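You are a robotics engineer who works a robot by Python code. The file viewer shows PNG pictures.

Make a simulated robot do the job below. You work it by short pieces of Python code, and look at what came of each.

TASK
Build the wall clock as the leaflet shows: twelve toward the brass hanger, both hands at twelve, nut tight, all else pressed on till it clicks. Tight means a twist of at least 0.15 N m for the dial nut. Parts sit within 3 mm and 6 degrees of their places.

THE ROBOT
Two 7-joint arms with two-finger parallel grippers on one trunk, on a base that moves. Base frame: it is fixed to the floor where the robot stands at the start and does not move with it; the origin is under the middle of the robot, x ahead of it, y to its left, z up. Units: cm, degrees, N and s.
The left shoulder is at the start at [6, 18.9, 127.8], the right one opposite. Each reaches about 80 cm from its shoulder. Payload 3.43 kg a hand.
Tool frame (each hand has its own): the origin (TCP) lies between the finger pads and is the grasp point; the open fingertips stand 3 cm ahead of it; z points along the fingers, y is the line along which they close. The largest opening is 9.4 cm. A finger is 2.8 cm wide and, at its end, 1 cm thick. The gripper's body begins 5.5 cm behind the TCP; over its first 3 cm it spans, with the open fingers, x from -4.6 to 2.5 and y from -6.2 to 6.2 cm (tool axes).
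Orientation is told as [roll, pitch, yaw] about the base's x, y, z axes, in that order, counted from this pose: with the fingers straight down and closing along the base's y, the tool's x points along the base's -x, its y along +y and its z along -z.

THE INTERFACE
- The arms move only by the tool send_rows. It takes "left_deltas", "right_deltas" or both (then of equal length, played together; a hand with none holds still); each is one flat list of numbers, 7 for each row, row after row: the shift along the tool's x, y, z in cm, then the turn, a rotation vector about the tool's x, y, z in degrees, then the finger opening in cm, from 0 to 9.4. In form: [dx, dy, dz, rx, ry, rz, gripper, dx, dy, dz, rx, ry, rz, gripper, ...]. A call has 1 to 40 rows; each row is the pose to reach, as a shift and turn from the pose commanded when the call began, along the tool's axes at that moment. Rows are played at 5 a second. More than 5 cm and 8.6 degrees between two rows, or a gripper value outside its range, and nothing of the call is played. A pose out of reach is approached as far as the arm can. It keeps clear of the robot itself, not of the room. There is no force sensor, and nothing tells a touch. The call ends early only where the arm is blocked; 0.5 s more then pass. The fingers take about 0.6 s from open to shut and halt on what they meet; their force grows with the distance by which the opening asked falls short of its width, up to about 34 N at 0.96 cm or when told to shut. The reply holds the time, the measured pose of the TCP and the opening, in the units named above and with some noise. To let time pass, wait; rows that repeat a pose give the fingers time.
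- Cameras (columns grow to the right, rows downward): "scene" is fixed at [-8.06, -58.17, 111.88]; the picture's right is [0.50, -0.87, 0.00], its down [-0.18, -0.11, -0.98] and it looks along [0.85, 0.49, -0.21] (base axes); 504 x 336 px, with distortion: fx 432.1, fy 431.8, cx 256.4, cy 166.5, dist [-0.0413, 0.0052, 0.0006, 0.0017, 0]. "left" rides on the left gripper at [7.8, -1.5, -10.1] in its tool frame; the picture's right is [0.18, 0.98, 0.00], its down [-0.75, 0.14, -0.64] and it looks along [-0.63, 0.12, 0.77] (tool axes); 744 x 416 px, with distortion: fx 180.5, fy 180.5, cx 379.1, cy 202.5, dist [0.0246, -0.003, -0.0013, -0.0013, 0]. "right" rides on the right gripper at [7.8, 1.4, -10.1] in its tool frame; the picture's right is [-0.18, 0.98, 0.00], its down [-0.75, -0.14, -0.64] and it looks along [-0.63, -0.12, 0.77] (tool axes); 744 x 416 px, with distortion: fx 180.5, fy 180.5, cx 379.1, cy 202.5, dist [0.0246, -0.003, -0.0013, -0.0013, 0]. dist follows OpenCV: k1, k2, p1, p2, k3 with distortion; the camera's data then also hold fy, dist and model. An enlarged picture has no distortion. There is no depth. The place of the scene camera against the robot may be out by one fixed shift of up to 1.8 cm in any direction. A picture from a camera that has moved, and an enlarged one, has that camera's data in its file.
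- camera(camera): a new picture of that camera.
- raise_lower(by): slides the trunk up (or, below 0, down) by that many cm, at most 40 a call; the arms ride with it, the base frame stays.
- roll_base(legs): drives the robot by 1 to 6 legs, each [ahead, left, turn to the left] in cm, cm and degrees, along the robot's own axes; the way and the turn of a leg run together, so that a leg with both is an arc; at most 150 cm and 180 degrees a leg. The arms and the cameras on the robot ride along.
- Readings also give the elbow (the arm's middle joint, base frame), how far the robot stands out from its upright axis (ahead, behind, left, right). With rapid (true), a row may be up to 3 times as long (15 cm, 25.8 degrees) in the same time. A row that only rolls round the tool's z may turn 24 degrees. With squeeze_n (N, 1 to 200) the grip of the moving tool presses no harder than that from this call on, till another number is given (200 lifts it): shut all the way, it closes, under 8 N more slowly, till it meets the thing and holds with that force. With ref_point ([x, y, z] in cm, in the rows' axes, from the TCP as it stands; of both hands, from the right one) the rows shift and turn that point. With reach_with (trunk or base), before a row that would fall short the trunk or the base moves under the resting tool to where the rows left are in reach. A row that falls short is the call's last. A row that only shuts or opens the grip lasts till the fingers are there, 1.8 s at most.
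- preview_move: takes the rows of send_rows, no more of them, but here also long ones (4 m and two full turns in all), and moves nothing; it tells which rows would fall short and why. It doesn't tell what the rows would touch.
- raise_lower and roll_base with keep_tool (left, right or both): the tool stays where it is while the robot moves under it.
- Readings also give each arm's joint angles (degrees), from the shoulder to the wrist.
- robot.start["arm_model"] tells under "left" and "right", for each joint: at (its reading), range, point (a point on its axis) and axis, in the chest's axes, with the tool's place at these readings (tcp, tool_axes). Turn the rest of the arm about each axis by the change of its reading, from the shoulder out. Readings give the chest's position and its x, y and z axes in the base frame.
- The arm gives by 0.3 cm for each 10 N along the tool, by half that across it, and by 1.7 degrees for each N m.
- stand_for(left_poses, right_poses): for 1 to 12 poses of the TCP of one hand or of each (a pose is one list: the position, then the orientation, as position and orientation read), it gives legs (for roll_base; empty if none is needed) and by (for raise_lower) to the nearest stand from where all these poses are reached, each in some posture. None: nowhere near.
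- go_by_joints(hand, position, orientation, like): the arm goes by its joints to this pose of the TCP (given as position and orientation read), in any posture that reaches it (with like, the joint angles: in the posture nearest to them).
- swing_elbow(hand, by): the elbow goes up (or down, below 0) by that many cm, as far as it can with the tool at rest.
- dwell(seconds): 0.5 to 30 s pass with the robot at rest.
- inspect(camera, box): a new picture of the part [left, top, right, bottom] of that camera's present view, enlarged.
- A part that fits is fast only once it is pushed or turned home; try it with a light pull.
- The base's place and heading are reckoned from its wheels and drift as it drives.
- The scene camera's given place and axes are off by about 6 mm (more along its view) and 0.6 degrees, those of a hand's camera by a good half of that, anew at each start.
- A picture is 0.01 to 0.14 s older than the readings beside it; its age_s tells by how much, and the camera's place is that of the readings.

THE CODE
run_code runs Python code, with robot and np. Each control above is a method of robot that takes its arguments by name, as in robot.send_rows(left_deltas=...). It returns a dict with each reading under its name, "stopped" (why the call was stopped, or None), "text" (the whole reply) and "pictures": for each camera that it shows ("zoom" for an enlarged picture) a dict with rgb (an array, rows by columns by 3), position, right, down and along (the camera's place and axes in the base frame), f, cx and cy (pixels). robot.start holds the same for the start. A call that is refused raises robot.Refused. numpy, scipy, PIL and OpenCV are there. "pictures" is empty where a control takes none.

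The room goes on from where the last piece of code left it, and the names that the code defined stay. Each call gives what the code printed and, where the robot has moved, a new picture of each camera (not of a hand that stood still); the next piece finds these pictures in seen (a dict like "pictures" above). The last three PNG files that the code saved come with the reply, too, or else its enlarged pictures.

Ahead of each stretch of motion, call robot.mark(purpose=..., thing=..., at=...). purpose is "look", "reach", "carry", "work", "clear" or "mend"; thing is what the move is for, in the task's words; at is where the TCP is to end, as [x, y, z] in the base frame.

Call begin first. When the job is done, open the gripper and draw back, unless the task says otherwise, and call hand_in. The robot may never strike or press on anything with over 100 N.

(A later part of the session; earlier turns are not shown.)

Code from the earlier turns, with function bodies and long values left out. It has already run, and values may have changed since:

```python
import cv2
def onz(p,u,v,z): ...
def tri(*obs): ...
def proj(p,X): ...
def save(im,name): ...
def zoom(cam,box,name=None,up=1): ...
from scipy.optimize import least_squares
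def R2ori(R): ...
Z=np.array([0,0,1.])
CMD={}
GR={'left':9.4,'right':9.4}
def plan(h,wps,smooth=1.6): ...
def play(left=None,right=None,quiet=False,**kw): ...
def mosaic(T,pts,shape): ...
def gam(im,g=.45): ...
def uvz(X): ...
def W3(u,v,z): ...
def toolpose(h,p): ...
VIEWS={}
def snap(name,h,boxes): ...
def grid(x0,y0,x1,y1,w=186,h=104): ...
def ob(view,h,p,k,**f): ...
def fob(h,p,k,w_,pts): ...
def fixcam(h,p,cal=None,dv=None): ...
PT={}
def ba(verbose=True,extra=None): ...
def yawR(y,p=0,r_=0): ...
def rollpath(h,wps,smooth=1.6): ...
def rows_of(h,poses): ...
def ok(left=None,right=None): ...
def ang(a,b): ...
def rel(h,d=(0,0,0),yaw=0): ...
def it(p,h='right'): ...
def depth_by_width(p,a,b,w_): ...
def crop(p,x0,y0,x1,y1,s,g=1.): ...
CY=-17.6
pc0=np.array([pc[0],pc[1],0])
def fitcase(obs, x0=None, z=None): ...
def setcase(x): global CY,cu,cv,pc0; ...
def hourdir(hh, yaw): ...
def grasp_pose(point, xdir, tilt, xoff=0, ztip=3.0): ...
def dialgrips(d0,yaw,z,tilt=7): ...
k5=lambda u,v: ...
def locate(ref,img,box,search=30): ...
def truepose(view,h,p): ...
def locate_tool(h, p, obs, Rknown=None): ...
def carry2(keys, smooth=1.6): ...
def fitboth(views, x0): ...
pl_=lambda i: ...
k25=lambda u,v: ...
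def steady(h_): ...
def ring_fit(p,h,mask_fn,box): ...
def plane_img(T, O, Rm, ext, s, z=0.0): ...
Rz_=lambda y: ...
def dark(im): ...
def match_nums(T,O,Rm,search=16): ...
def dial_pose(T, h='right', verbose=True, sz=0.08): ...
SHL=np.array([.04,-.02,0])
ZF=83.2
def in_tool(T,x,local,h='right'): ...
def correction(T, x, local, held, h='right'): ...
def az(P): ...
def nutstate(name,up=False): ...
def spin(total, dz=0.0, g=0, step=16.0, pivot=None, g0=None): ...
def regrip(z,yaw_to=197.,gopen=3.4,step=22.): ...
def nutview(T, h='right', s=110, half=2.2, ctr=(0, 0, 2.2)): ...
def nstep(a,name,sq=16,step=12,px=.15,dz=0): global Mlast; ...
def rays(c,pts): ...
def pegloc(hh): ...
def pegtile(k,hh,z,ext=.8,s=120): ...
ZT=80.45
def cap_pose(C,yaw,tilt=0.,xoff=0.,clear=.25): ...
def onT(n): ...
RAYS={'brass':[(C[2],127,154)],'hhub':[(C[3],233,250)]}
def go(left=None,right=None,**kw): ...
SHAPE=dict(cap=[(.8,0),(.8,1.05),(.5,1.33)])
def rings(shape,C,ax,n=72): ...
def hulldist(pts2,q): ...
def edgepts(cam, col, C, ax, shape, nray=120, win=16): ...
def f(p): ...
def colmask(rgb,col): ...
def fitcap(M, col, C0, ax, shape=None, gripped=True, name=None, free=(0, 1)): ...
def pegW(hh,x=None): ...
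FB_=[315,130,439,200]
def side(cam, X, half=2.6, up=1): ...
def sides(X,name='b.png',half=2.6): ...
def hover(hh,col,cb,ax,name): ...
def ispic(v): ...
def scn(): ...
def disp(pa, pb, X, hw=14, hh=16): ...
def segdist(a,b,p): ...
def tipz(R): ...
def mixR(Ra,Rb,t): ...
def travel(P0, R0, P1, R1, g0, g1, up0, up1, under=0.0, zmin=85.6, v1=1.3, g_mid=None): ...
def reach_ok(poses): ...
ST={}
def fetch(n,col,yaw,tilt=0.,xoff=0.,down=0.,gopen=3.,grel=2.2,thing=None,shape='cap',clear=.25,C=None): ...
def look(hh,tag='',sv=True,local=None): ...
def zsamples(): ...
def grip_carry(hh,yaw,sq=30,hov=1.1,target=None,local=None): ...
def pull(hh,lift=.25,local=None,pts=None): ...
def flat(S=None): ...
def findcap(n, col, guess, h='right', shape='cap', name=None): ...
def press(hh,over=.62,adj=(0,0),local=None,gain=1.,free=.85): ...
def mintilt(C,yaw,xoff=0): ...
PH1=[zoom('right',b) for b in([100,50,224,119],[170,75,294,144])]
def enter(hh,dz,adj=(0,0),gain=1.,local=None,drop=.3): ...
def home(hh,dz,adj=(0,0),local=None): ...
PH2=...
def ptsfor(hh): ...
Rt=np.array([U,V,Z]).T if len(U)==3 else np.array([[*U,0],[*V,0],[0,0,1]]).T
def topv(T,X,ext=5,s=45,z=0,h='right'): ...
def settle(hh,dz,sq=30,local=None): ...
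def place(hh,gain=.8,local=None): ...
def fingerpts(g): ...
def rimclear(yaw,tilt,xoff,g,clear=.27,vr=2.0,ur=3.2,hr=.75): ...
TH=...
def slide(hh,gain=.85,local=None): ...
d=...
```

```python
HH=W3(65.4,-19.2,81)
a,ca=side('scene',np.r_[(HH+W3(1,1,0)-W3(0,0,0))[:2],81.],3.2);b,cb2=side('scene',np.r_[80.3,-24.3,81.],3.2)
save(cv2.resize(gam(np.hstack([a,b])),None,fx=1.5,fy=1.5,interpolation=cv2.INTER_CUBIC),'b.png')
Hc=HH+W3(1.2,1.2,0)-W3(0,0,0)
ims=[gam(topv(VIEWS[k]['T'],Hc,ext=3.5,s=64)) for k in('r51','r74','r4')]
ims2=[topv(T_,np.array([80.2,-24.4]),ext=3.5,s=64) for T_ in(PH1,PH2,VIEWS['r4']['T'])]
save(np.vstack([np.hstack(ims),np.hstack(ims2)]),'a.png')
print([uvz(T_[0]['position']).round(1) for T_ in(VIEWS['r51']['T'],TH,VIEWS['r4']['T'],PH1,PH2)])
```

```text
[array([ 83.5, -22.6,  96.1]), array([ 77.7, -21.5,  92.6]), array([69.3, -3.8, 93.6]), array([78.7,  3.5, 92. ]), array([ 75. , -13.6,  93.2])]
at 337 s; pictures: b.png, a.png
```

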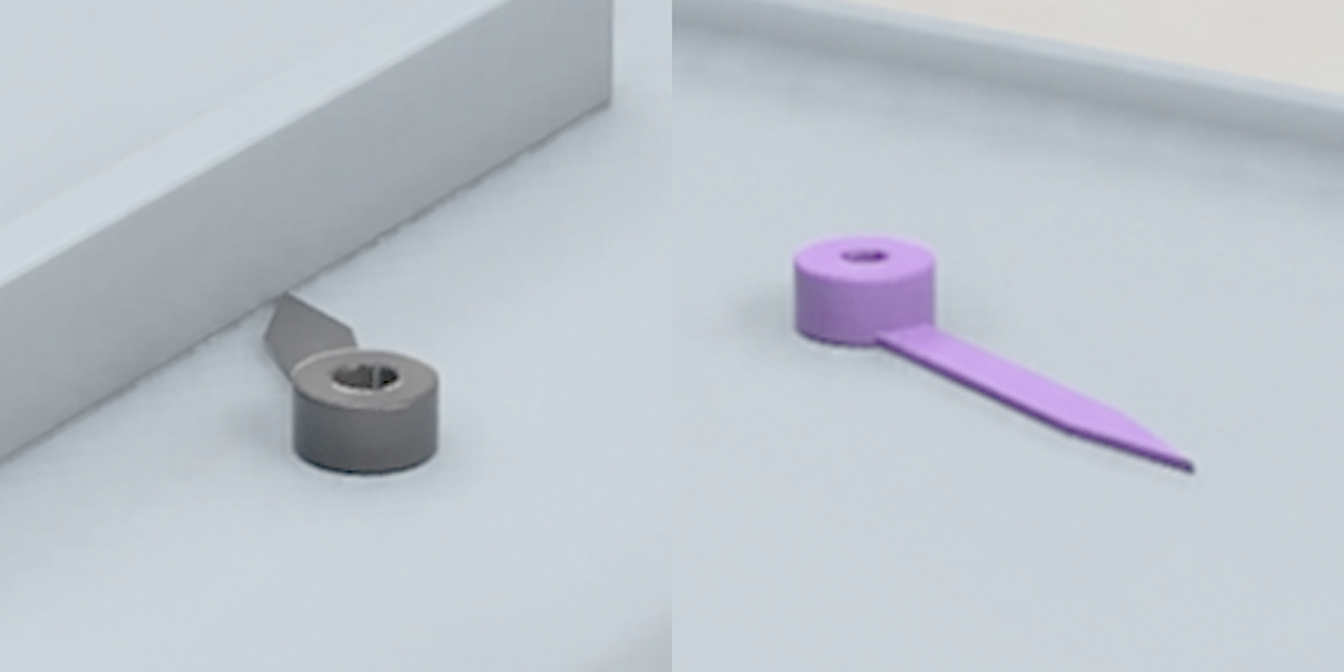

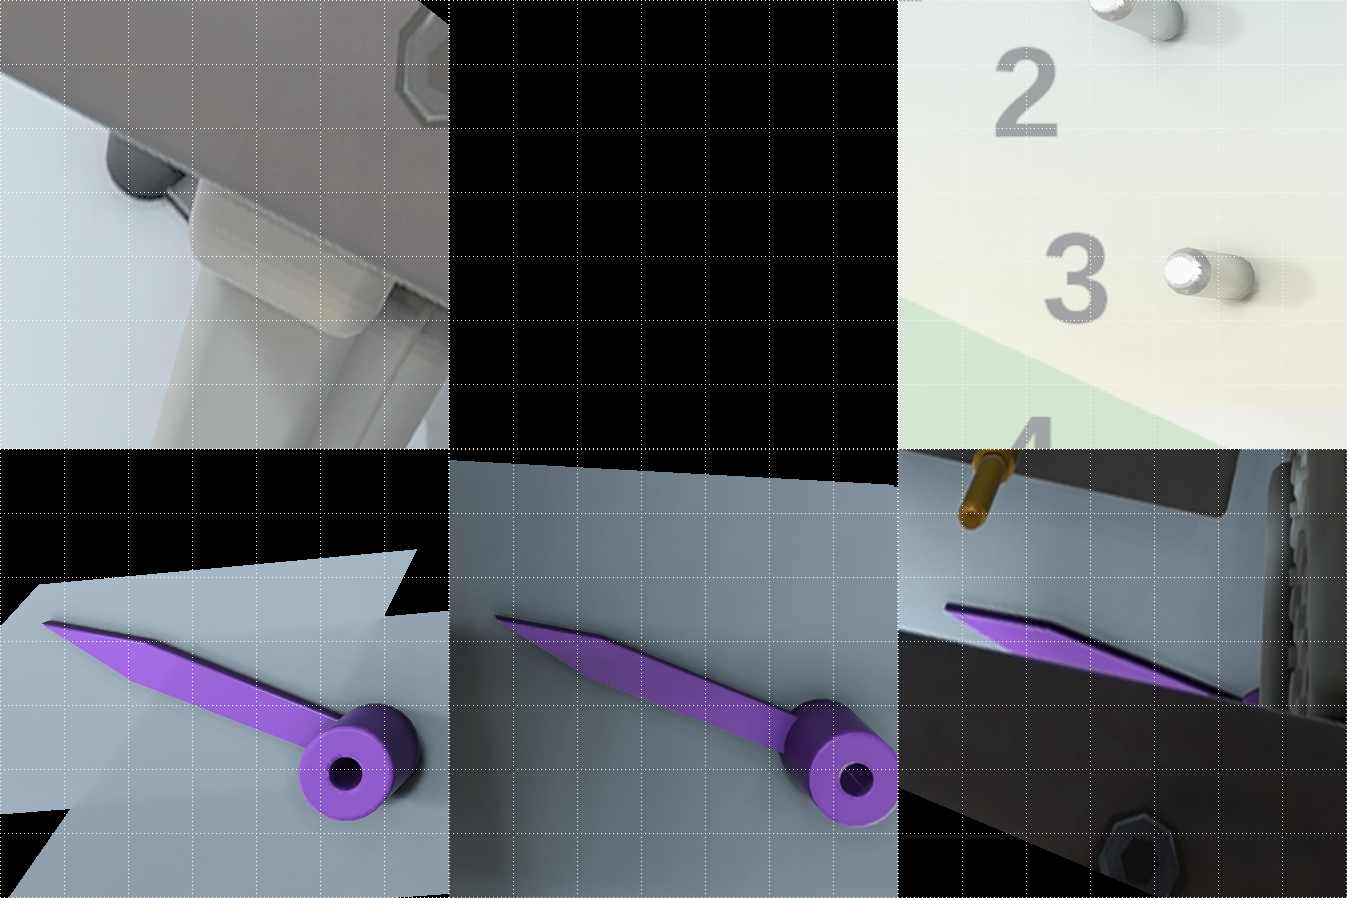

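```python
k=1.5
hb=onz(ca,366/k,378/k,81.15);ht=onz(ca,288/k,293/k,80.55);hb2=onz(*RAYS['hhub'][0],81.15)
print('hour hub',hb.round(2),hb2.round(2),tri((ca,366/k,378/k),RAYS['hhub'][0]),'tip',ht.round(2),'dir',np.degrees(np.arctan2(*(ht-hb)[1::-1])).round(1),np.linalg.norm((ht-hb)[:2]).round(2))
bar=[onz(ca,u/k,v/k,ZT) for u,v in[(5,455),(610,102)]];print('bar foot',[uvz(x_).round(2) for x_ in bar],'hub',uvz(hb).round(2))
pb=onz(cb2,(864-672)/k,257/k,81.15);pt=onz(cb2,(1193-672)/k,466/k,80.55);print('minute',pb.round(2),pt.round(2),np.degrees(np.arctan2(*(pt-pb)[1::-1])).round(1))
O=np.array([80.2,-24.4,0]);g_=lambda x,y:O+Rt@np.array([(y-224)/64,(x-224)/64,0])
for b_,t_ in[((375,748-449),(43,623-449)),((823-449,742-449),(495-449,616-449))]:
    B_,T_=g_(*b_),g_(*t_);print(B_.round(2),np.degrees(np.arctan2(*(T_-B_)[1::-1])).round(1),np.linalg.norm(T_-B_).round(2))
for yw in(56,):
    for xo in(0,-.3): print(yw,xo,mintilt(np.r_[81.7,-22.3,ZT-.1],yw,xo))
```

```text
hour hub [ 59.58 -33.11  81.15] [ 59.81 -33.05  81.15] (array([ 59.78, -33.06,  81.1 ]), [0.04, 0.04]) tip [ 62.63 -31.17  80.55] dir 32.4 3.62
bar foot [array([ 63.39, -16.46,  80.45]), array([ 74.33, -16.43,  80.45])] hub [ 65.4  -19.19  81.15]
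minute [ 81.69 -22.27  81.15] [ 78.55 -26.81  80.55] -124.7
[ 81.86 -22.36   0.  ] -123.3 5.54
[ 81.77 -22.35   0.  ] -123.7 5.49
56 0 2
56 -0.3 2
at 337 s; pictures: scene
```

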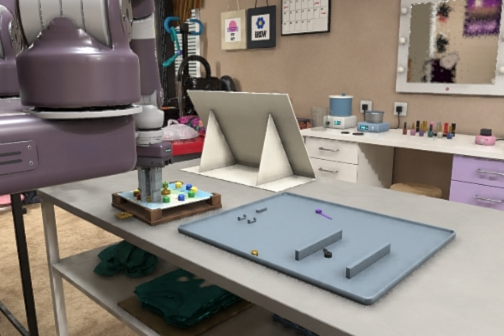

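```python
def release(down,grel):
    P,R=CMD['right'];P0=P-down*Z
    robot.mark(purpose='clear',thing=ST['thing'],at=[float(v) for v in P0]);go(right=[(P0,R,0),(P0,R,grel)],quiet=True)
def toolplane(M,z,ctr,ax=None,ext=2.2,s=100):
    # view of the plane square to ax through ctr (tool frame); picture up = tool +x, picture right = tool +y
    ax=np.array([0,0,-1.]) if ax is None else ax;e2=np.array([0,1.,0]);e1=np.cross(e2,ax);e1*=np.sign(e1[0])
    n=int(2*ext*s)+1;g=(np.arange(n)-n//2)/s;aa,bb=np.meshgrid(g,g,indexing='ij')
    pts=np.array(ctr)+z*ax-aa.reshape(-1,1)*e1+bb.reshape(-1,1)*e2
    return mosaic([it(m,'right') for m in(M if isinstance(M,list) else[M])],pts,(n,n))
def ringfit(M,C,h,radii,ax=None,rng=.45,ymax=None,name=None):
    # centre of the rings on the plane h above C
    ax=np.array([0,0,-1.]) if ax is None else ax;e2=np.array([0,1.,0]);e1=np.cross(e2,ax);e1*=np.sign(e1[0]);s=100
    im=toolplane(M,h,C,ax,1.8,s);G=cv2.GaussianBlur(np.log(im.astype(np.float32)+12),(0,0),1.2)
    gx=cv2.Sobel(G,cv2.CV_32F,1,0);gy=cv2.Sobel(G,cv2.CV_32F,0,1);n=im.shape[0]//2;k=int(rng*s);sc=np.zeros((2*k+1,2*k+1))
    for r_ in radii:
        acc=0;m=0
        for a in np.linspace(0,2*np.pi,72,endpoint=False):
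            dx,dy=r_*s*np.cos(a),r_*s*np.sin(a)
            if ymax is not None and not(ymax[0]*s<dx<ymax[1]*s): continue
            gr=np.linalg.norm(gx*np.cos(a)+gy*np.sin(a),axis=2)
            acc=acc+np.sqrt(cv2.getRectSubPix(gr.astype(np.float32),(2*k+1,2*k+1),(n+dx,n+dy)));m+=1
        sc+=acc/m
    j,i=np.unravel_index(sc.argmax(),sc.shape);C2=np.array(C)-(j-k)/s*e1+(i-k)/s*e2
    if name:
        im=gam(im).copy()
        for r_ in radii:
            for a in np.linspace(0,2*np.pi,24,endpoint=False): cv2.circle(im,(int(round(n+i-k+r_*s*np.cos(a))),int(round(n+j-k+r_*s*np.sin(a)))),1,(255,0,0),-1)
        save(im,name)
    return C2
HUBH=np.array([59.75,-33.07,ZT])
Pg,Rg=cap_pose(HUBH,-147.6,0,.3,.08);Ps=Pg+2.3*Z
P,R=CMD['right'];P0=P-.22*Z
CMD['right']=(P0,R);GR['right']=2.1;rows=plan('right',travel(P0,R,Ps,Rg,2.1,2.3,1.9,.6));CMD['right']=(P,R);GR['right']=0
assert ok(right=[(P0,R,0)]+rows);print(len(rows))
release(.22,2.1)
ST.update(thing='hour hand',ax=Rg.T@Z)
robot.mark(purpose='reach',thing='hour hand',at=[float(v) for v in Ps]);r=go(right=rows);flat()
M=[zoom('right',b) for b in([315,130,439,200],[315,90,439,160])];c0=Rg.T@(HUBH-Ps)
c=ringfit(M,c0,.7,[.69,.33],name='a.png');print(c0.round(2),c.round(2))
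save(gam(toolplane(M,.1,c+[1.5,0,0],ext=3,s=70)),'b.png')
```

```text
24
right [ 59.53 -33.37  85.88] [-0.3, -0.2, -147.4] open 2.21 err [ 0.03 -0.14  0.05] rot err [0.1 0.3 0.2] q [14.1, 48.7, 20.7, 95.4, 0.1, 15.4, 119.9]
t 343.0 stopped None chest [23.98, 3.92, 118.76]
dial since the press {'p1': [-0.05, -0.02, 0.51], 'p4': [-0.04, -0.01, 0.86], 'p7': [-0.01, -0.01, 0.95], 'p10': [-0.05, -0.01, 0.96], 'nut': [-0.04, -0.01, 0.94]}
[ 0.3  -0.    5.38] [ 0.41 -0.07  5.38]
at 343 s; pictures: scene, right, a.png, b.png
```

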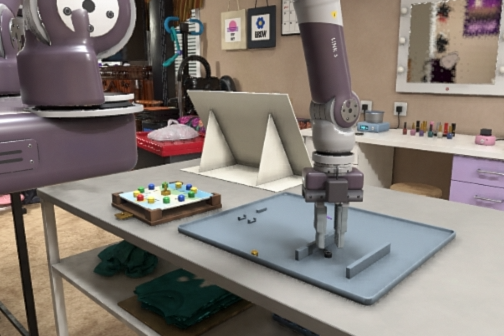

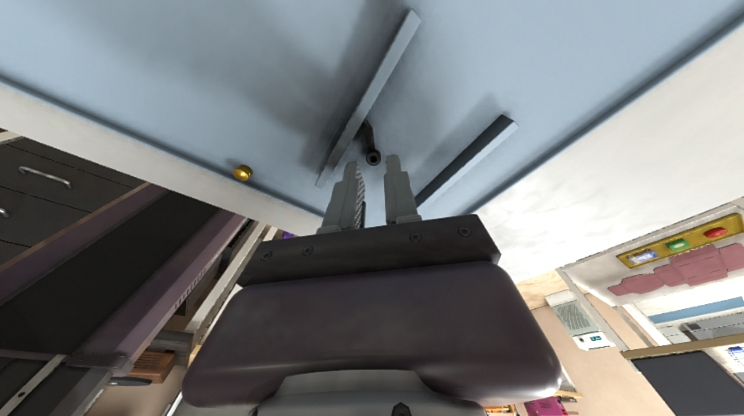

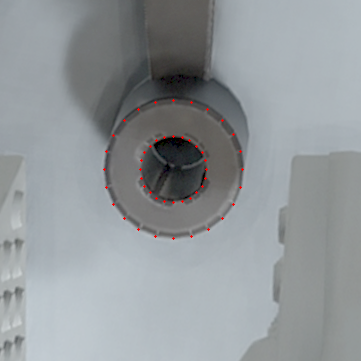

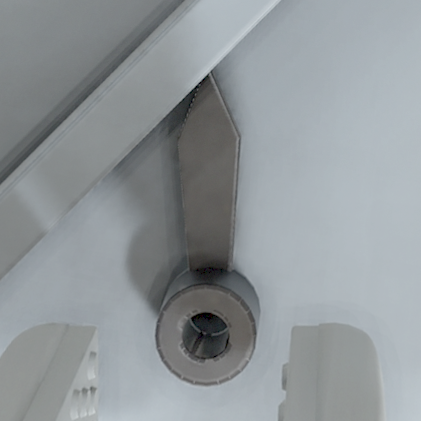

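```python
P,R=CMD['right'];Pg=P-2.3*Z+R@[.03,-.05,0]
robot.mark(purpose='reach',thing='hour hand',at=[float(v) for v in Pg])
r=go(right=plan('right',[(Pg,None,None,.9)]));zs=zsamples()
c=ringfit(zoom('right',FB_),[.38,0,3.08],.7,[.69,.33],name='b.png');print(c.round(2),np.round(np.array(zs)-Pg[2],2))
if abs(c[1])<.3 and np.mean(zs)-Pg[2]<.3:
    r=play(right=[(Pg,R,0)]*2,squeeze_n=30);zs+=zsamples();print(np.round(np.array(zs)-Pg[2],2))
    c=ringfit(zoom('right',FB_),[c[0],0,3.08],.7,[.69,.33],ymax=(-.55,.35),name='a.png');print(c.round(2))
    a,ca=side('scene',HUBH+.8*Z,2.);save(cv2.resize(gam(a),None,fx=1.5,fy=1.5,interpolation=cv2.INTER_CUBIC),'c.png')
```

```text
right [ 59.34 -33.05  83.47] [-0.3, -0.2, -147.4] open 2.21 err [-0.16  0.12 -0.06] rot err [0.1 0.3 0.2] q [13.8, 52.1, 21.5, 93.2, 0.0, 13.4, 120.3]
t 344.4 stopped None chest [23.97, 3.92, 118.76]
[0.37 0.18 3.08] [-0.06 -0.05]
right [ 59.33 -33.14  83.54] [-0.2, 0.1, -147.5] open 1.29 err [-0.17  0.03  0.01] rot err [0.2 0.  0.1] q [14.0, 52.0, 21.6, 93.3, 1.3, 13.3, 118.9]
t 345.4 stopped None chest [23.97, 3.92, 118.76]
[-0.06 -0.05  0.01  0.  ]
[ 0.41 -0.02  3.08]
at 345 s; pictures: scene, right, b.png, a.png, c.png
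```

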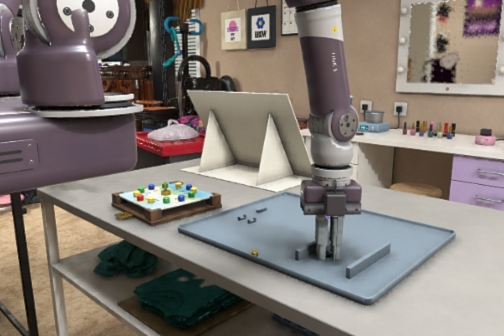

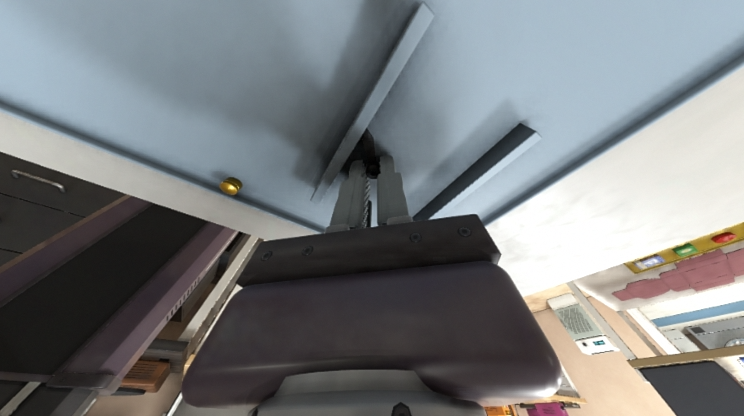

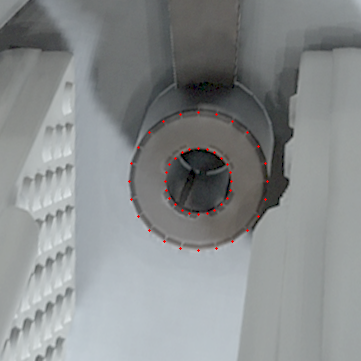

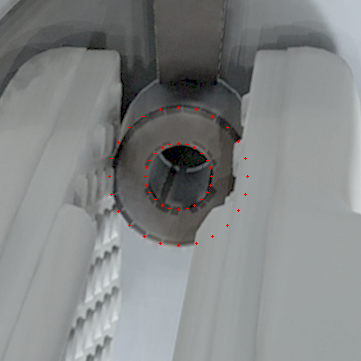

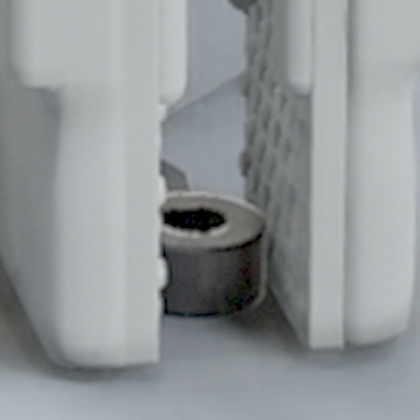

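```python
ST['cb']=c
rowsI=[[],[],[]]
for k in['c5e','c4e','c2e','c1e','c7e','c9e','c6','c3']:
    x_=dial_pose(VIEWS[k]['T'],sz=.3,verbose=False);Cc=[fixcam('right',t) for t in VIEWS[k]['T']];Rm=Rz_(x_[3])
    for j,(z,r_) in enumerate([(3.27,.15),(2.6,.225),(1.8,.3)]):
        im=plane_img(Cc,x_[:3]+Rm@SHL,Rm,.5,170,z).copy();n=im.shape[0]//2;im=gam(im).copy()
        for a in np.linspace(0,2*np.pi,16,endpoint=False): cv2.circle(im,(int(round(n+r_*170*np.cos(a))),int(round(n+r_*170*np.sin(a)))),1,(255,0,0),-1)
        rowsI[j].append(im)
save(np.vstack([np.hstack(r_) for r_ in rowsI]),'a.png');print(SHL)
```

```text
[ 0.04 -0.02  0.  ]
at 345 s; pictures: a.png
```

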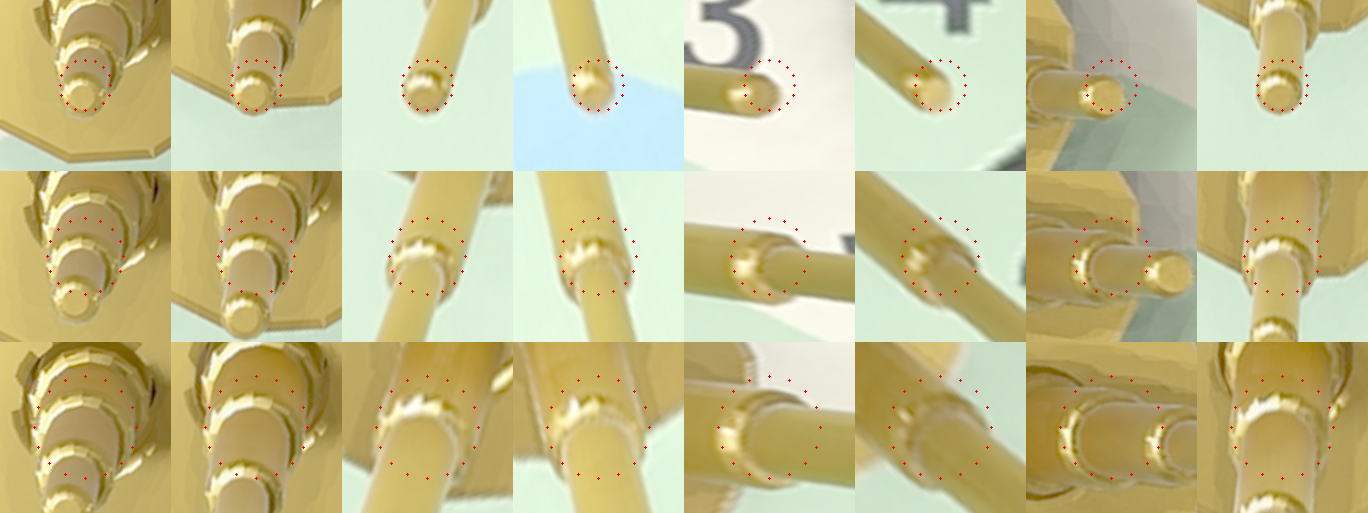

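```python
SHL=np.array([.10,-.04,0]);setcase([68.17,11.78,-16.85]);SHAFT=(np.r_[pc0[:2],0]+Rz_(CY)@SHL)[:2]
def shaftW(h): return np.r_[SHAFT,ZF+h]
def blade(M,c,L,ax=None,hb=.1,name='b.png',col='black'):
    im=toolplane(M,hb,c+np.array([L/2,0,0]),ax,ext=L/2+1,s=70);im=gam(im).copy();n=im.shape[0]//2
    im[::6,n]=(255,0,0);save(im[:,max(0,n-150):n+150],name);return im
def handlook(tag,h,radii,L,local_h=0.,sv=True):
    T=snap('h'+tag,'right',grid(230,10,530,245));x=dial_pose(T,sz=.3)
    M=[zoom('right',b) for b in([315,130,439,200],[305,75,429,145])]
    c=ringfit(M,ST['cb'],h,radii,ax=ST['ax'],rng=.25,ymax=(-.55,.3),name='a.png');ST['cb']=c
    d=correction(T,x,SHL+local_h*Z,c);ST.update(x=x,d=d,M=M)
    Rt_=toolpose('right',T[0])[1];ang=(np.degrees(np.arctan2(Rt_[1,0],Rt_[0,0]))-x[3])%360-180
    print('hub',c.round(2),'to seat',d.round(2),'tool',(CMD['right'][1].T@d).round(2),'tool x off twelve',round(ang,2))
    m=cv2.cvtColor(cv2.imread('a.png'),cv2.COLOR_BGR2RGB);parts=[cv2.resize(m,(364,364))]
    if L: b=blade(M,c,L,ST['ax'],name='a.png');b=b[:,b.shape[1]//2-110:b.shape[1]//2+110];parts.append(cv2.resize(b,(int(220*364/b.shape[0]),364)))
    X=shaftW(2.2);parts+=[side('scene',X)[0],side('left',X)[0]];save(np.hstack(parts),'a.png');return d
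P,R=CMD['right'];Rp=yawR(CY);Ph=shaftW(3.75)-Rp@ST['cb']
w=travel(P,R,Ph,Rp,0,0,2.6,.7,under=.2)
w[0]=(w[0][0]+R@[-.25,.1,0],)+w[0][1:]
rows=plan('right',w);print(len(rows))
robot.mark(purpose='carry',thing='hour hand',at=[float(v) for v in Ph]);r=go(right=rows)
d=handlook('1',.7,[.69,.33],3.6)
```

```text
21
right [68.7  11.65 89.9 ] [-0.3, 0.1, -16.9] open 1.19 err [ 0.05  0.04 -0.13] rot err [-0.3  0.2 -0. ] q [-45.5, 62.7, 8.1, 66.4, -0.1, 42.8, 49.3]
t 350.0 stopped None chest [24.09, 4.12, 118.75]
dial [ 68.12  11.79  83.25 -16.73] numerals [1, 2, 3, 4, 8, 9, 10, 11, 12] rms 0.002
hub [0.42 0.   3.08] to seat [-0.1  -0.12 -3.57] tool [ 0.06 -0.15  3.57] tool x off twelve -0.12
at 350 s; pictures: scene, right, a.png
```

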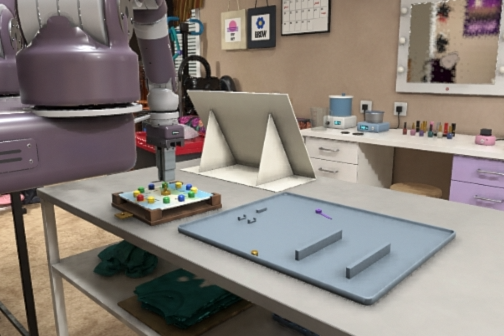

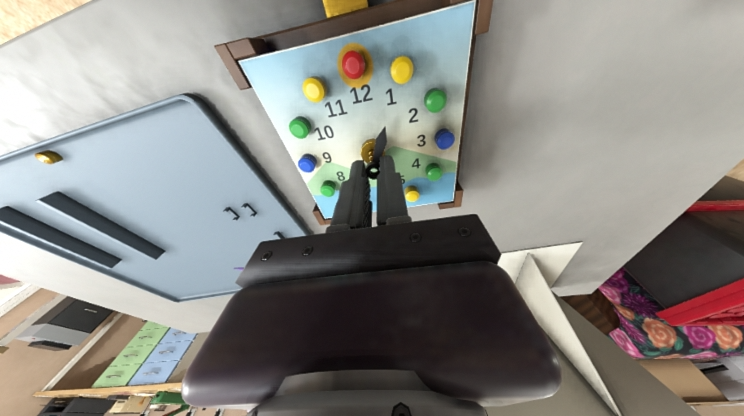

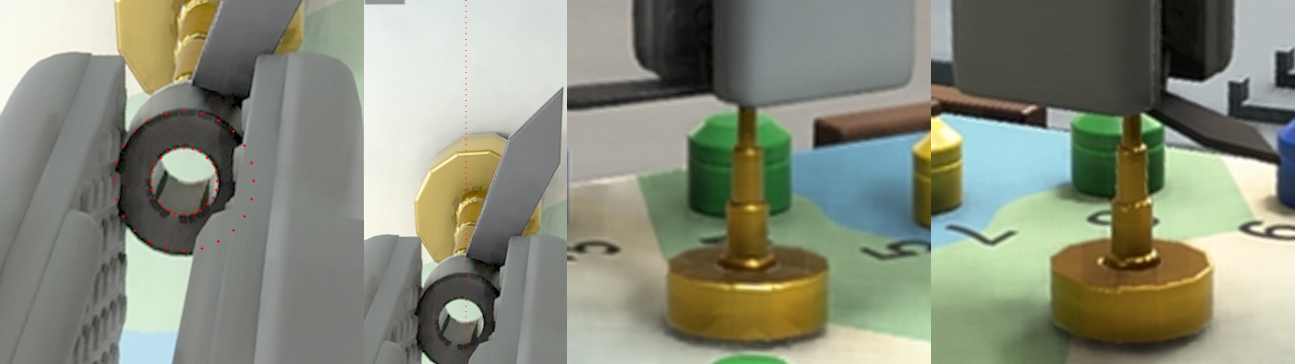

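```python
Xb=shaftW(3.4)+1.8*hourdir(12.7,CY)
a,ca=side('scene',Xb,3.2);b,cl=side('left',Xb,3.2)
Mb=zoom('right',[315,118,439,188])
save(np.hstack([gam(a),gam(b)]),'b.png');save(cv2.resize(gam(Mb['rgb']),None,fx=1.6,fy=1.6,interpolation=cv2.INTER_CUBIC),'a.png')
print(findcap('brass','brass',W3(56.98,-9.4,81),'scene') if 'brass' in SHAPE else '')
```

```text
at 350 s; pictures: b.png, a.png
```

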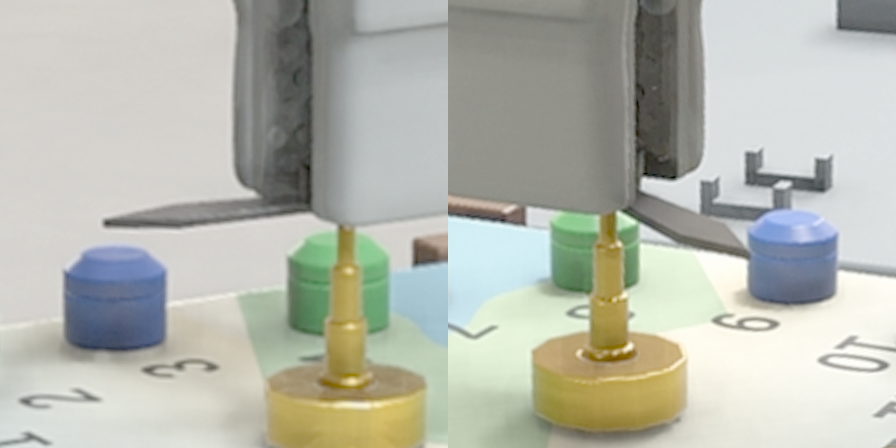

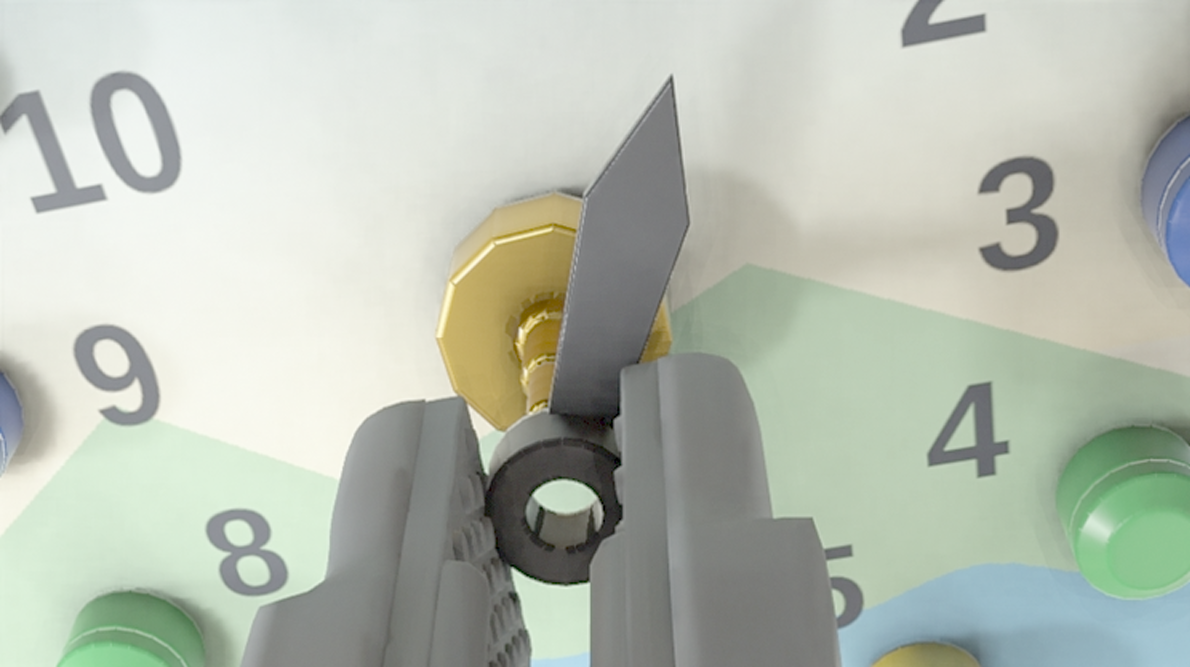

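```python
x=ST['x'];Sref=x[:3]+Rz_(x[3])@SHL+2.55*Z
cr=fixcam('right',Mb);Pt,Rt_=toolpose('right',Mb)
es=np.array([346,265])-proj(ca,Sref);el=np.array([161,246])-proj(cl,Sref);print(es.round(1),el.round(1))
X,e=tri((cr,672/1.6,77/1.6),(ca,*(np.array([104,222])-es)),(cl,*(np.array([302,255])-el)));tipT=Rt_.T@(X-Pt);print('tip in tool',tipT.round(2),e)
ci=it(Mb,'right')
# the hub's top centre and the blade's shoulders as well
def model(p):
    C=np.array([p[0],0,p[1]]);ph,ps=np.radians(p[2:4]);ax_=np.array([np.sin(ph),0,-np.cos(ph)]);e1=np.array([np.cos(ph),0,np.sin(ph)]);b_=np.cos(ps)*e1+np.sin(ps)*np.array([0,1,0])
    return C,ax_,b_
def f(p):
    C,ax_,b_=model(p);t=C+p[4]*b_+.1*ax_
    return np.r_[(t-tipT)/.05,(proj(ci,t)-[672/1.6,77/1.6])/.7,(proj(ci,C+.7*ax_)-[563/1.6,513/1.6])/1.,(p[1]-3.08)/.08,(p[4]-3.6)/.05]
s=least_squares(f,[.42,3.08,8,23,3.6]);print(s.x.round(2),s.fun.round(1))
```

```text
[ 0.6 -9.2] [15.7 -5.8]
tip in tool [3.54 1.48 3.41] [0.02, 0.02, 0.02]
[ 0.31  3.09  7.49 24.79  3.56] [-0.3  0.3 -0.1 -0.  -0.2  0.3  0.2  0.1 -0.8]
at 350 s; pictures: none, as the robot has not moved
```

```python
Ch,axh,bh=model(s.x);ST.update(cb=Ch,ax=axh,b=bh,L=3.56)
def R_for(ax_,b_,yaw):
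    w=hourdir(12,yaw);return np.array([w,np.cross(Z,w),Z]).T@np.array([b_,np.cross(ax_,b_),ax_])
P,R=CMD['right'];d=correction(VIEWS['h1']['T'],ST['x'],SHL,Ch);print(d.round(2))
Hc0=P+R@Ch;Hc1=Hc0+np.r_[d[:2],0]*.85;R1=R_for(axh,bh,CY);print(R2ori(R1).round(1))
ts=[.12,.37,.63,.88,1.];rows=[(Hc0+(Hc1-Hc0)*t-mixR(R,R1,t)@Ch,mixR(R,R1,t),0) for t in ts]
robot.mark(purpose='mend',thing='hour hand',at=[float(v) for v in rows[-1][0]]);r=go(right=rows)
def handlook(tag,h,radii,local_h=0.):
    T=snap('h'+tag,'right',grid(230,10,530,245));x=dial_pose(T,sz=.3)
    M=[zoom('right',b) for b in([315,130,439,200],[315,75,439,145])]
    c=ringfit(M,ST['cb'],h,radii,ax=ST['ax'],rng=.25,ymax=(-.55,.3),name='a.png');ST['cb']=c
    d=correction(T,x,SHL+local_h*Z,c);ST.update(x=x,d=d,M=M)
    print('hub',c.round(2),'to shaft foot',d.round(2),'tool',(CMD['right'][1].T@d).round(2))
    m=cv2.cvtColor(cv2.imread('a.png'),cv2.COLOR_BGR2RGB);parts=[cv2.resize(m,(364,364))]
    # the blade's plane in the dial's frame, twelve up, with lines at 0 and +-6 degrees
    Cc=[fixcam('right',t) for t in M];Rm=Rz_(x[3]);O=x[:3]+Rm@SHL+(local_h-d[2]+.1)*Z-np.r_[d[:2],0];L=ST['L'];S=int(364/(L+2))
    im=gam(plane_img(Cc,O+Rm@[-L/2,0,0],Rm,L/2+1,S)).copy();n=im.shape[0]//2
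    for a in(-6,0,6):
        for t in np.arange(0,L+1,.15): cv2.circle(im,(int(round(n+t*S*np.sin(np.radians(a)))),int(round(n+(L/2-t*np.cos(np.radians(a)))*S))),0,(255,0,0) if a==0 else(0,0,255),-1)
    im=im[:,n-90:n+90];parts.append(cv2.resize(im,(180,364)))
    X=shaftW(2.2);parts+=[side('scene',X)[0],side('left',X)[0]];save(np.hstack(parts),'a.png');return d
d=handlook('2',.7,[.69,.33])
```

```text
[-0.21 -0.09 -3.56]
[0.  7.5 7.9]
right [68.72 11.63 89.89] [-0.2, 7.6, 7.9] open 1.19 err [-0.16 -0.09 -0.07] rot err [-0.2  0.1 -0. ] q [-44.3, 69.1, 4.2, 58.2, 3.5, 55.3, 20.9]
t 351.6 stopped None chest [24.1, 4.12, 118.75]
dial [ 68.25  11.73  83.14 -16.85] numerals [1, 2, 3, 4, 8, 9, 10, 11, 12] rms 0.002
hub [0.31 0.   3.09] to shaft foot [ 0.16  0.13 -3.62] tool [-0.65  0.1   3.57]
at 352 s; pictures: scene, right, a.png
```

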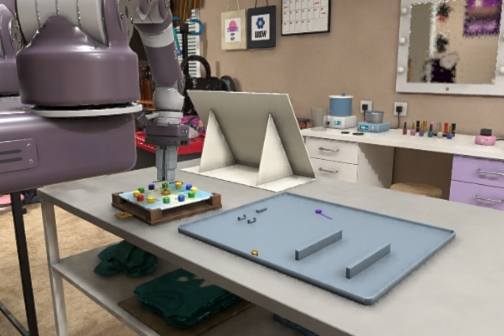

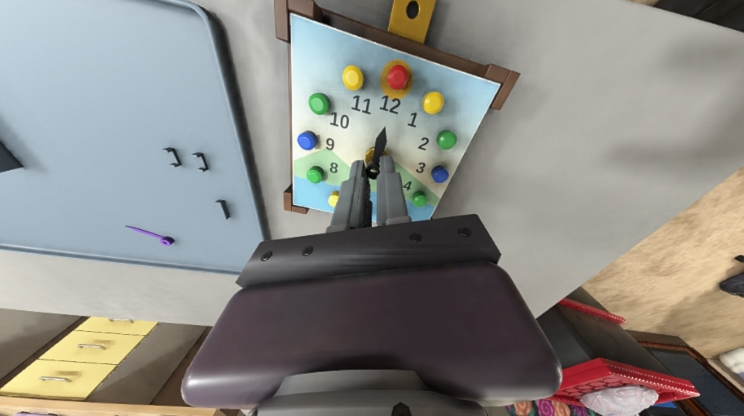

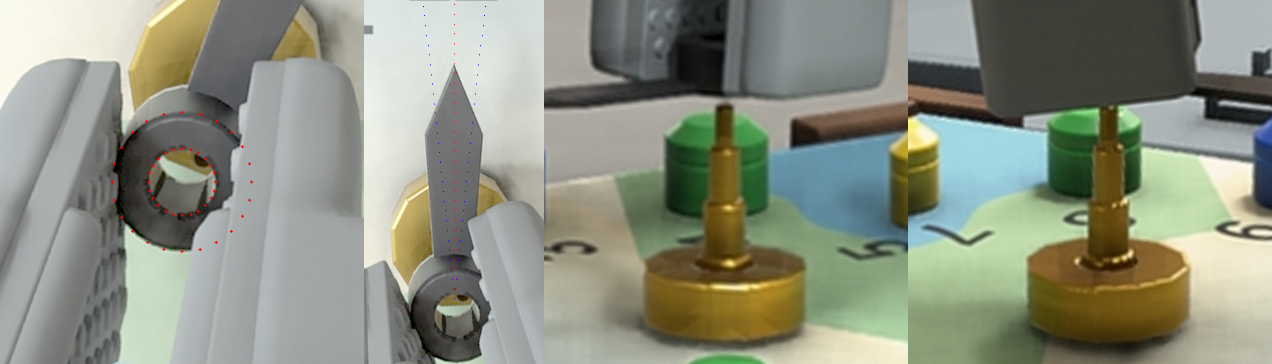

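```python
def lower(tag,to,gain=.75,drop=.15,h=.7,radii=(.69,.33),purpose='carry'):
    P,R=CMD['right'];d=ST['d'];P1=P+gain*np.r_[d[:2],0];Pe=P1+(d[2]+to)*Z
    robot.mark(purpose=purpose,thing=ST['thing'],at=[float(v) for v in Pe])
    r=go(right=plan('right',[(P1-drop*Z,None,0,.25),(Pe,None,0,.35)]));return handlook(tag,h,list(radii))
d=lower('3',2.35)
```

```text
right [68.86 11.84 88.78] [-0.2, 7.6, 7.9] open 1.19 err [-0.14  0.02  0.09] rot err [-0.2  0.1 -0. ] q [-44.4, 71.6, 3.8, 55.9, 3.5, 55.5, 21.1]
t 353.1 stopped None chest [24.1, 4.13, 118.75]
dial [ 68.23  11.75  83.25 -16.82] numerals [1, 2, 3, 4, 8, 9, 10, 11, 12] rms 0.002
hub [0.31 0.   3.09] to shaft foot [-0.06 -0.13 -2.43] tool [-0.24 -0.12  2.42]
at 353 s; pictures: scene, right, a.png
```

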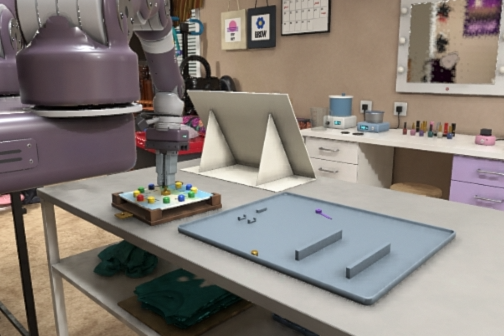

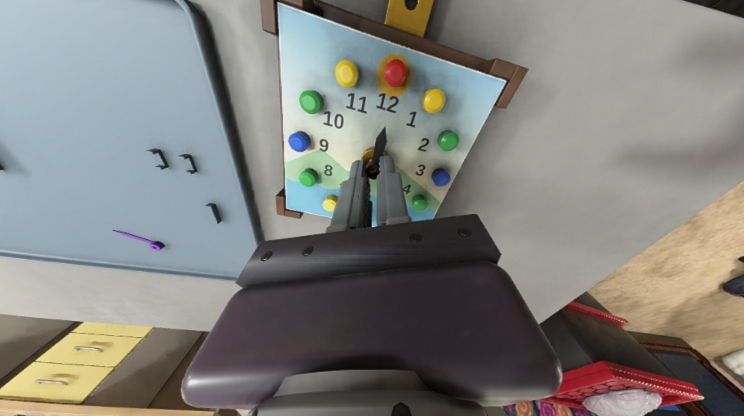

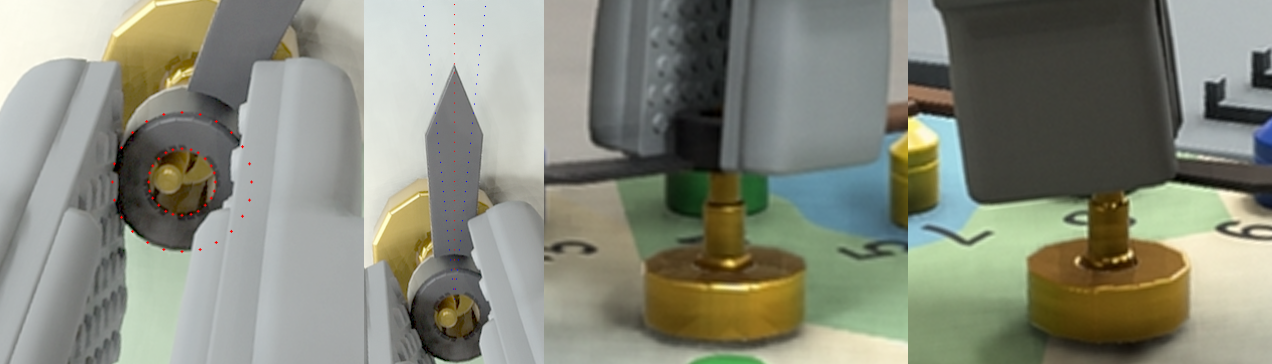

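```python
d=lower('4',1.55,gain=.6,drop=0.05)
```

```text
right [68.88 11.86 87.86] [-0.2, 7.6, 7.9] open 1.19 err [-0.08  0.12  0.05] rot err [-0.2  0.1 -0. ] q [-44.3, 73.6, 1.8, 56.9, 3.5, 54.6, 21.0]
t 354.4 stopped None chest [24.12, 4.13, 118.75]
dial [ 68.1   11.79  83.22 -16.8 ] numerals [1, 2, 3, 4, 8, 9, 10, 11, 12] rms 0.002
hub [0.31 0.   3.09] to shaft foot [ 0.01 -0.   -1.5 ] tool [-0.21 -0.01  1.49]
at 354 s; pictures: scene, right, a.png
```

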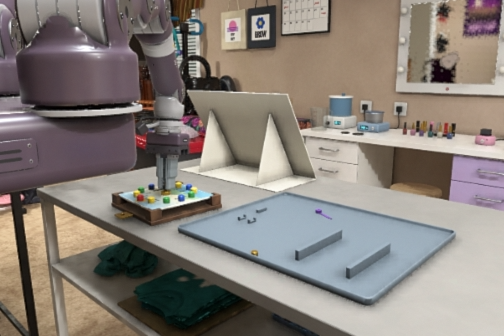

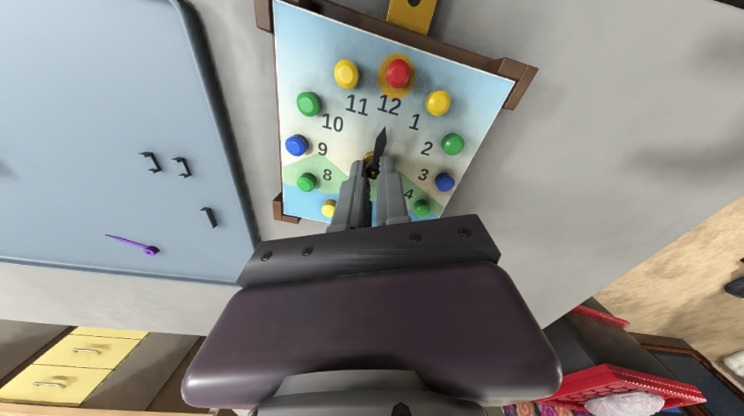

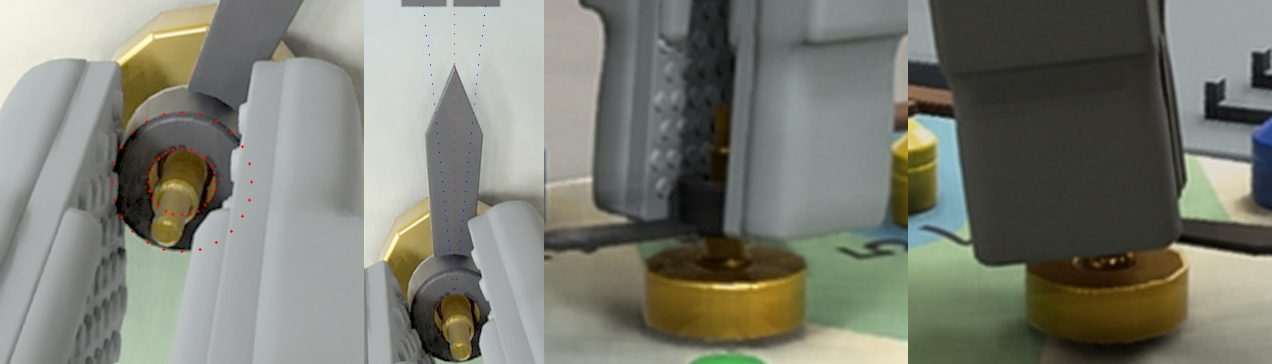

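```python
P,R=CMD['right'];Pe=P-1.05*Z
robot.mark(purpose='work',thing='hour hand',at=[float(v) for v in Pe])
r=go(right=plan('right',[(Pe,None,0,.28)]));d=handlook('5',.7,[.69,.33]);ST['S0']=scn()
a,_=side('scene',shaftW(1.3),1.6);b,_=side('left',shaftW(1.3),1.6);save(cv2.resize(gam(np.hstack([a,b])),None,fx=2,fy=2,interpolation=cv2.INTER_CUBIC),'b.png')
```

```text
right [68.89 11.85 87.4 ] [-0.1, 7.5, 7.9] open 1.19 err [-0.07  0.11  0.64] rot err [-0.1 -0.  -0. ] q [-44.2, 74.7, 1.6, 55.7, 3.7, 54.8, 20.8]
t 355.8 stopped None chest [23.75, 4.21, 118.76]
dial [ 68.27  11.83  83.18 -16.77] numerals [1, 2, 3, 4, 8, 9, 10, 11, 12] rms 0.001
hub [ 0.27 -0.03  3.08] to shaft foot [-0.07  0.   -1.16] tool [-0.09  0.01  1.16]
at 356 s; pictures: scene, right, a.png, b.png
```

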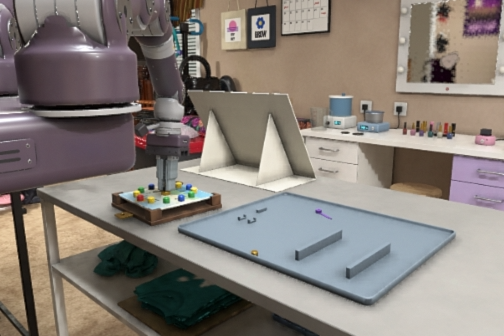

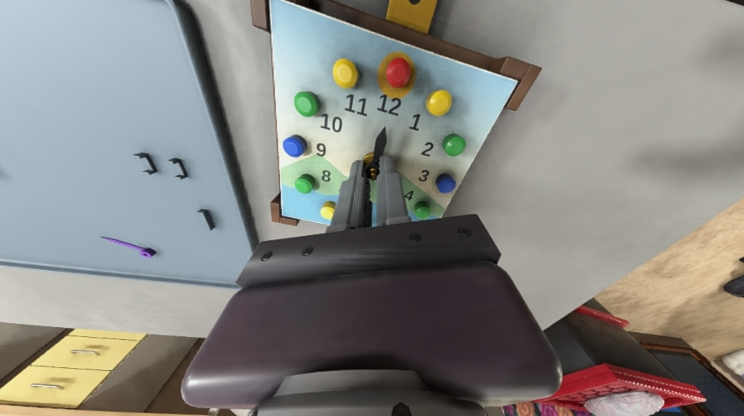

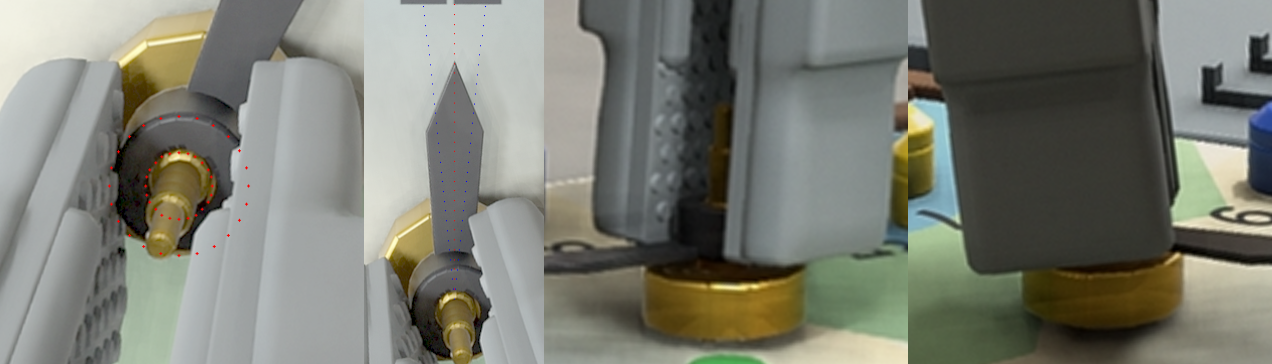

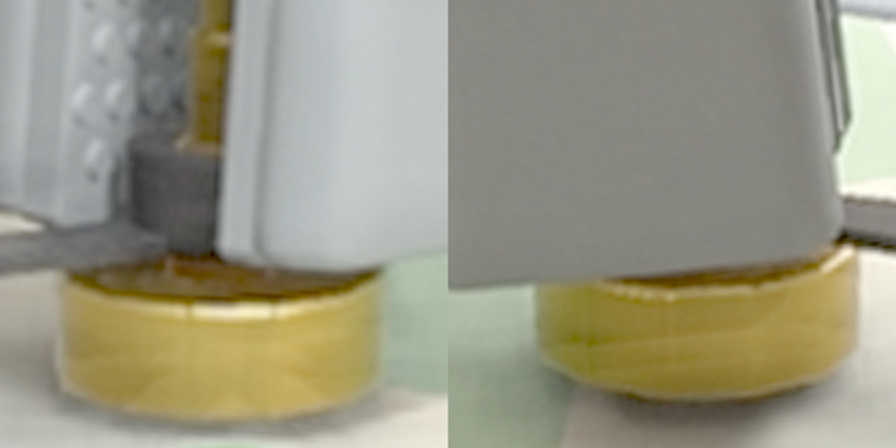

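```python
def hpull(tag,h,radii,zc,lift=.3):
    P,R=CMD['right'];Pn=P+(np.mean(zsamples())-P[2])*Z;a0,_=side('scene',shaftW(zc),1.6)
    robot.mark(purpose='work',thing=ST['thing'],at=[float(v) for v in Pn+lift*Z])
    go(right=[((P+Pn)/2,R,0),(Pn-.05*Z,R,0)],quiet=True)
    r=go(right=[(Pn,R,0),(Pn+lift*.5*Z,R,0),(Pn+lift*Z,R,0)],squeeze_n=1.5)
    S1=scn();pts={f'p{k}':pegW(k)+.7*Z for k in(6,9,12)};pts['nut']=np.r_[SHAFT,83.6]
    print('rise',{k:disp(ST['S0'],S1,X)[1:].round(2).tolist() for k,X in pts.items()})
    a,_=side('scene',shaftW(zc),1.6);save(cv2.resize(gam(np.hstack([a0,a])),None,fx=2,fy=2,interpolation=cv2.INTER_CUBIC),'b.png')
    return handlook(tag,h,radii)
d=hpull('6',.7,[.69,.33],1.3)
```

```text
right [68.85 11.64 87.63] [0.0, 7.6, 7.8] open 1.3 err [-0.11 -0.1  -0.05] rot err [-0.   0.1 -0.1] q [-44.3, 73.4, 2.1, 57.1, 3.7, 54.2, 20.9]
t 357.6 stopped None chest [23.94, 4.12, 118.72]
rise {'p6': [0.25, 0.99], 'p9': [0.14, 1.0], 'p12': [0.13, 0.98], 'nut': [0.19, 0.99]}
dial [ 68.02  11.74  83.42 -16.99] numerals [1, 2, 3, 4, 8, 9, 10, 11, 12] rms 0.008
hub [ 0.3  -0.05  3.09] to shaft foot [-0.01  0.05 -1.16] tool [-0.15  0.05  1.16]
at 358 s; pictures: scene, b.png, a.png
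```

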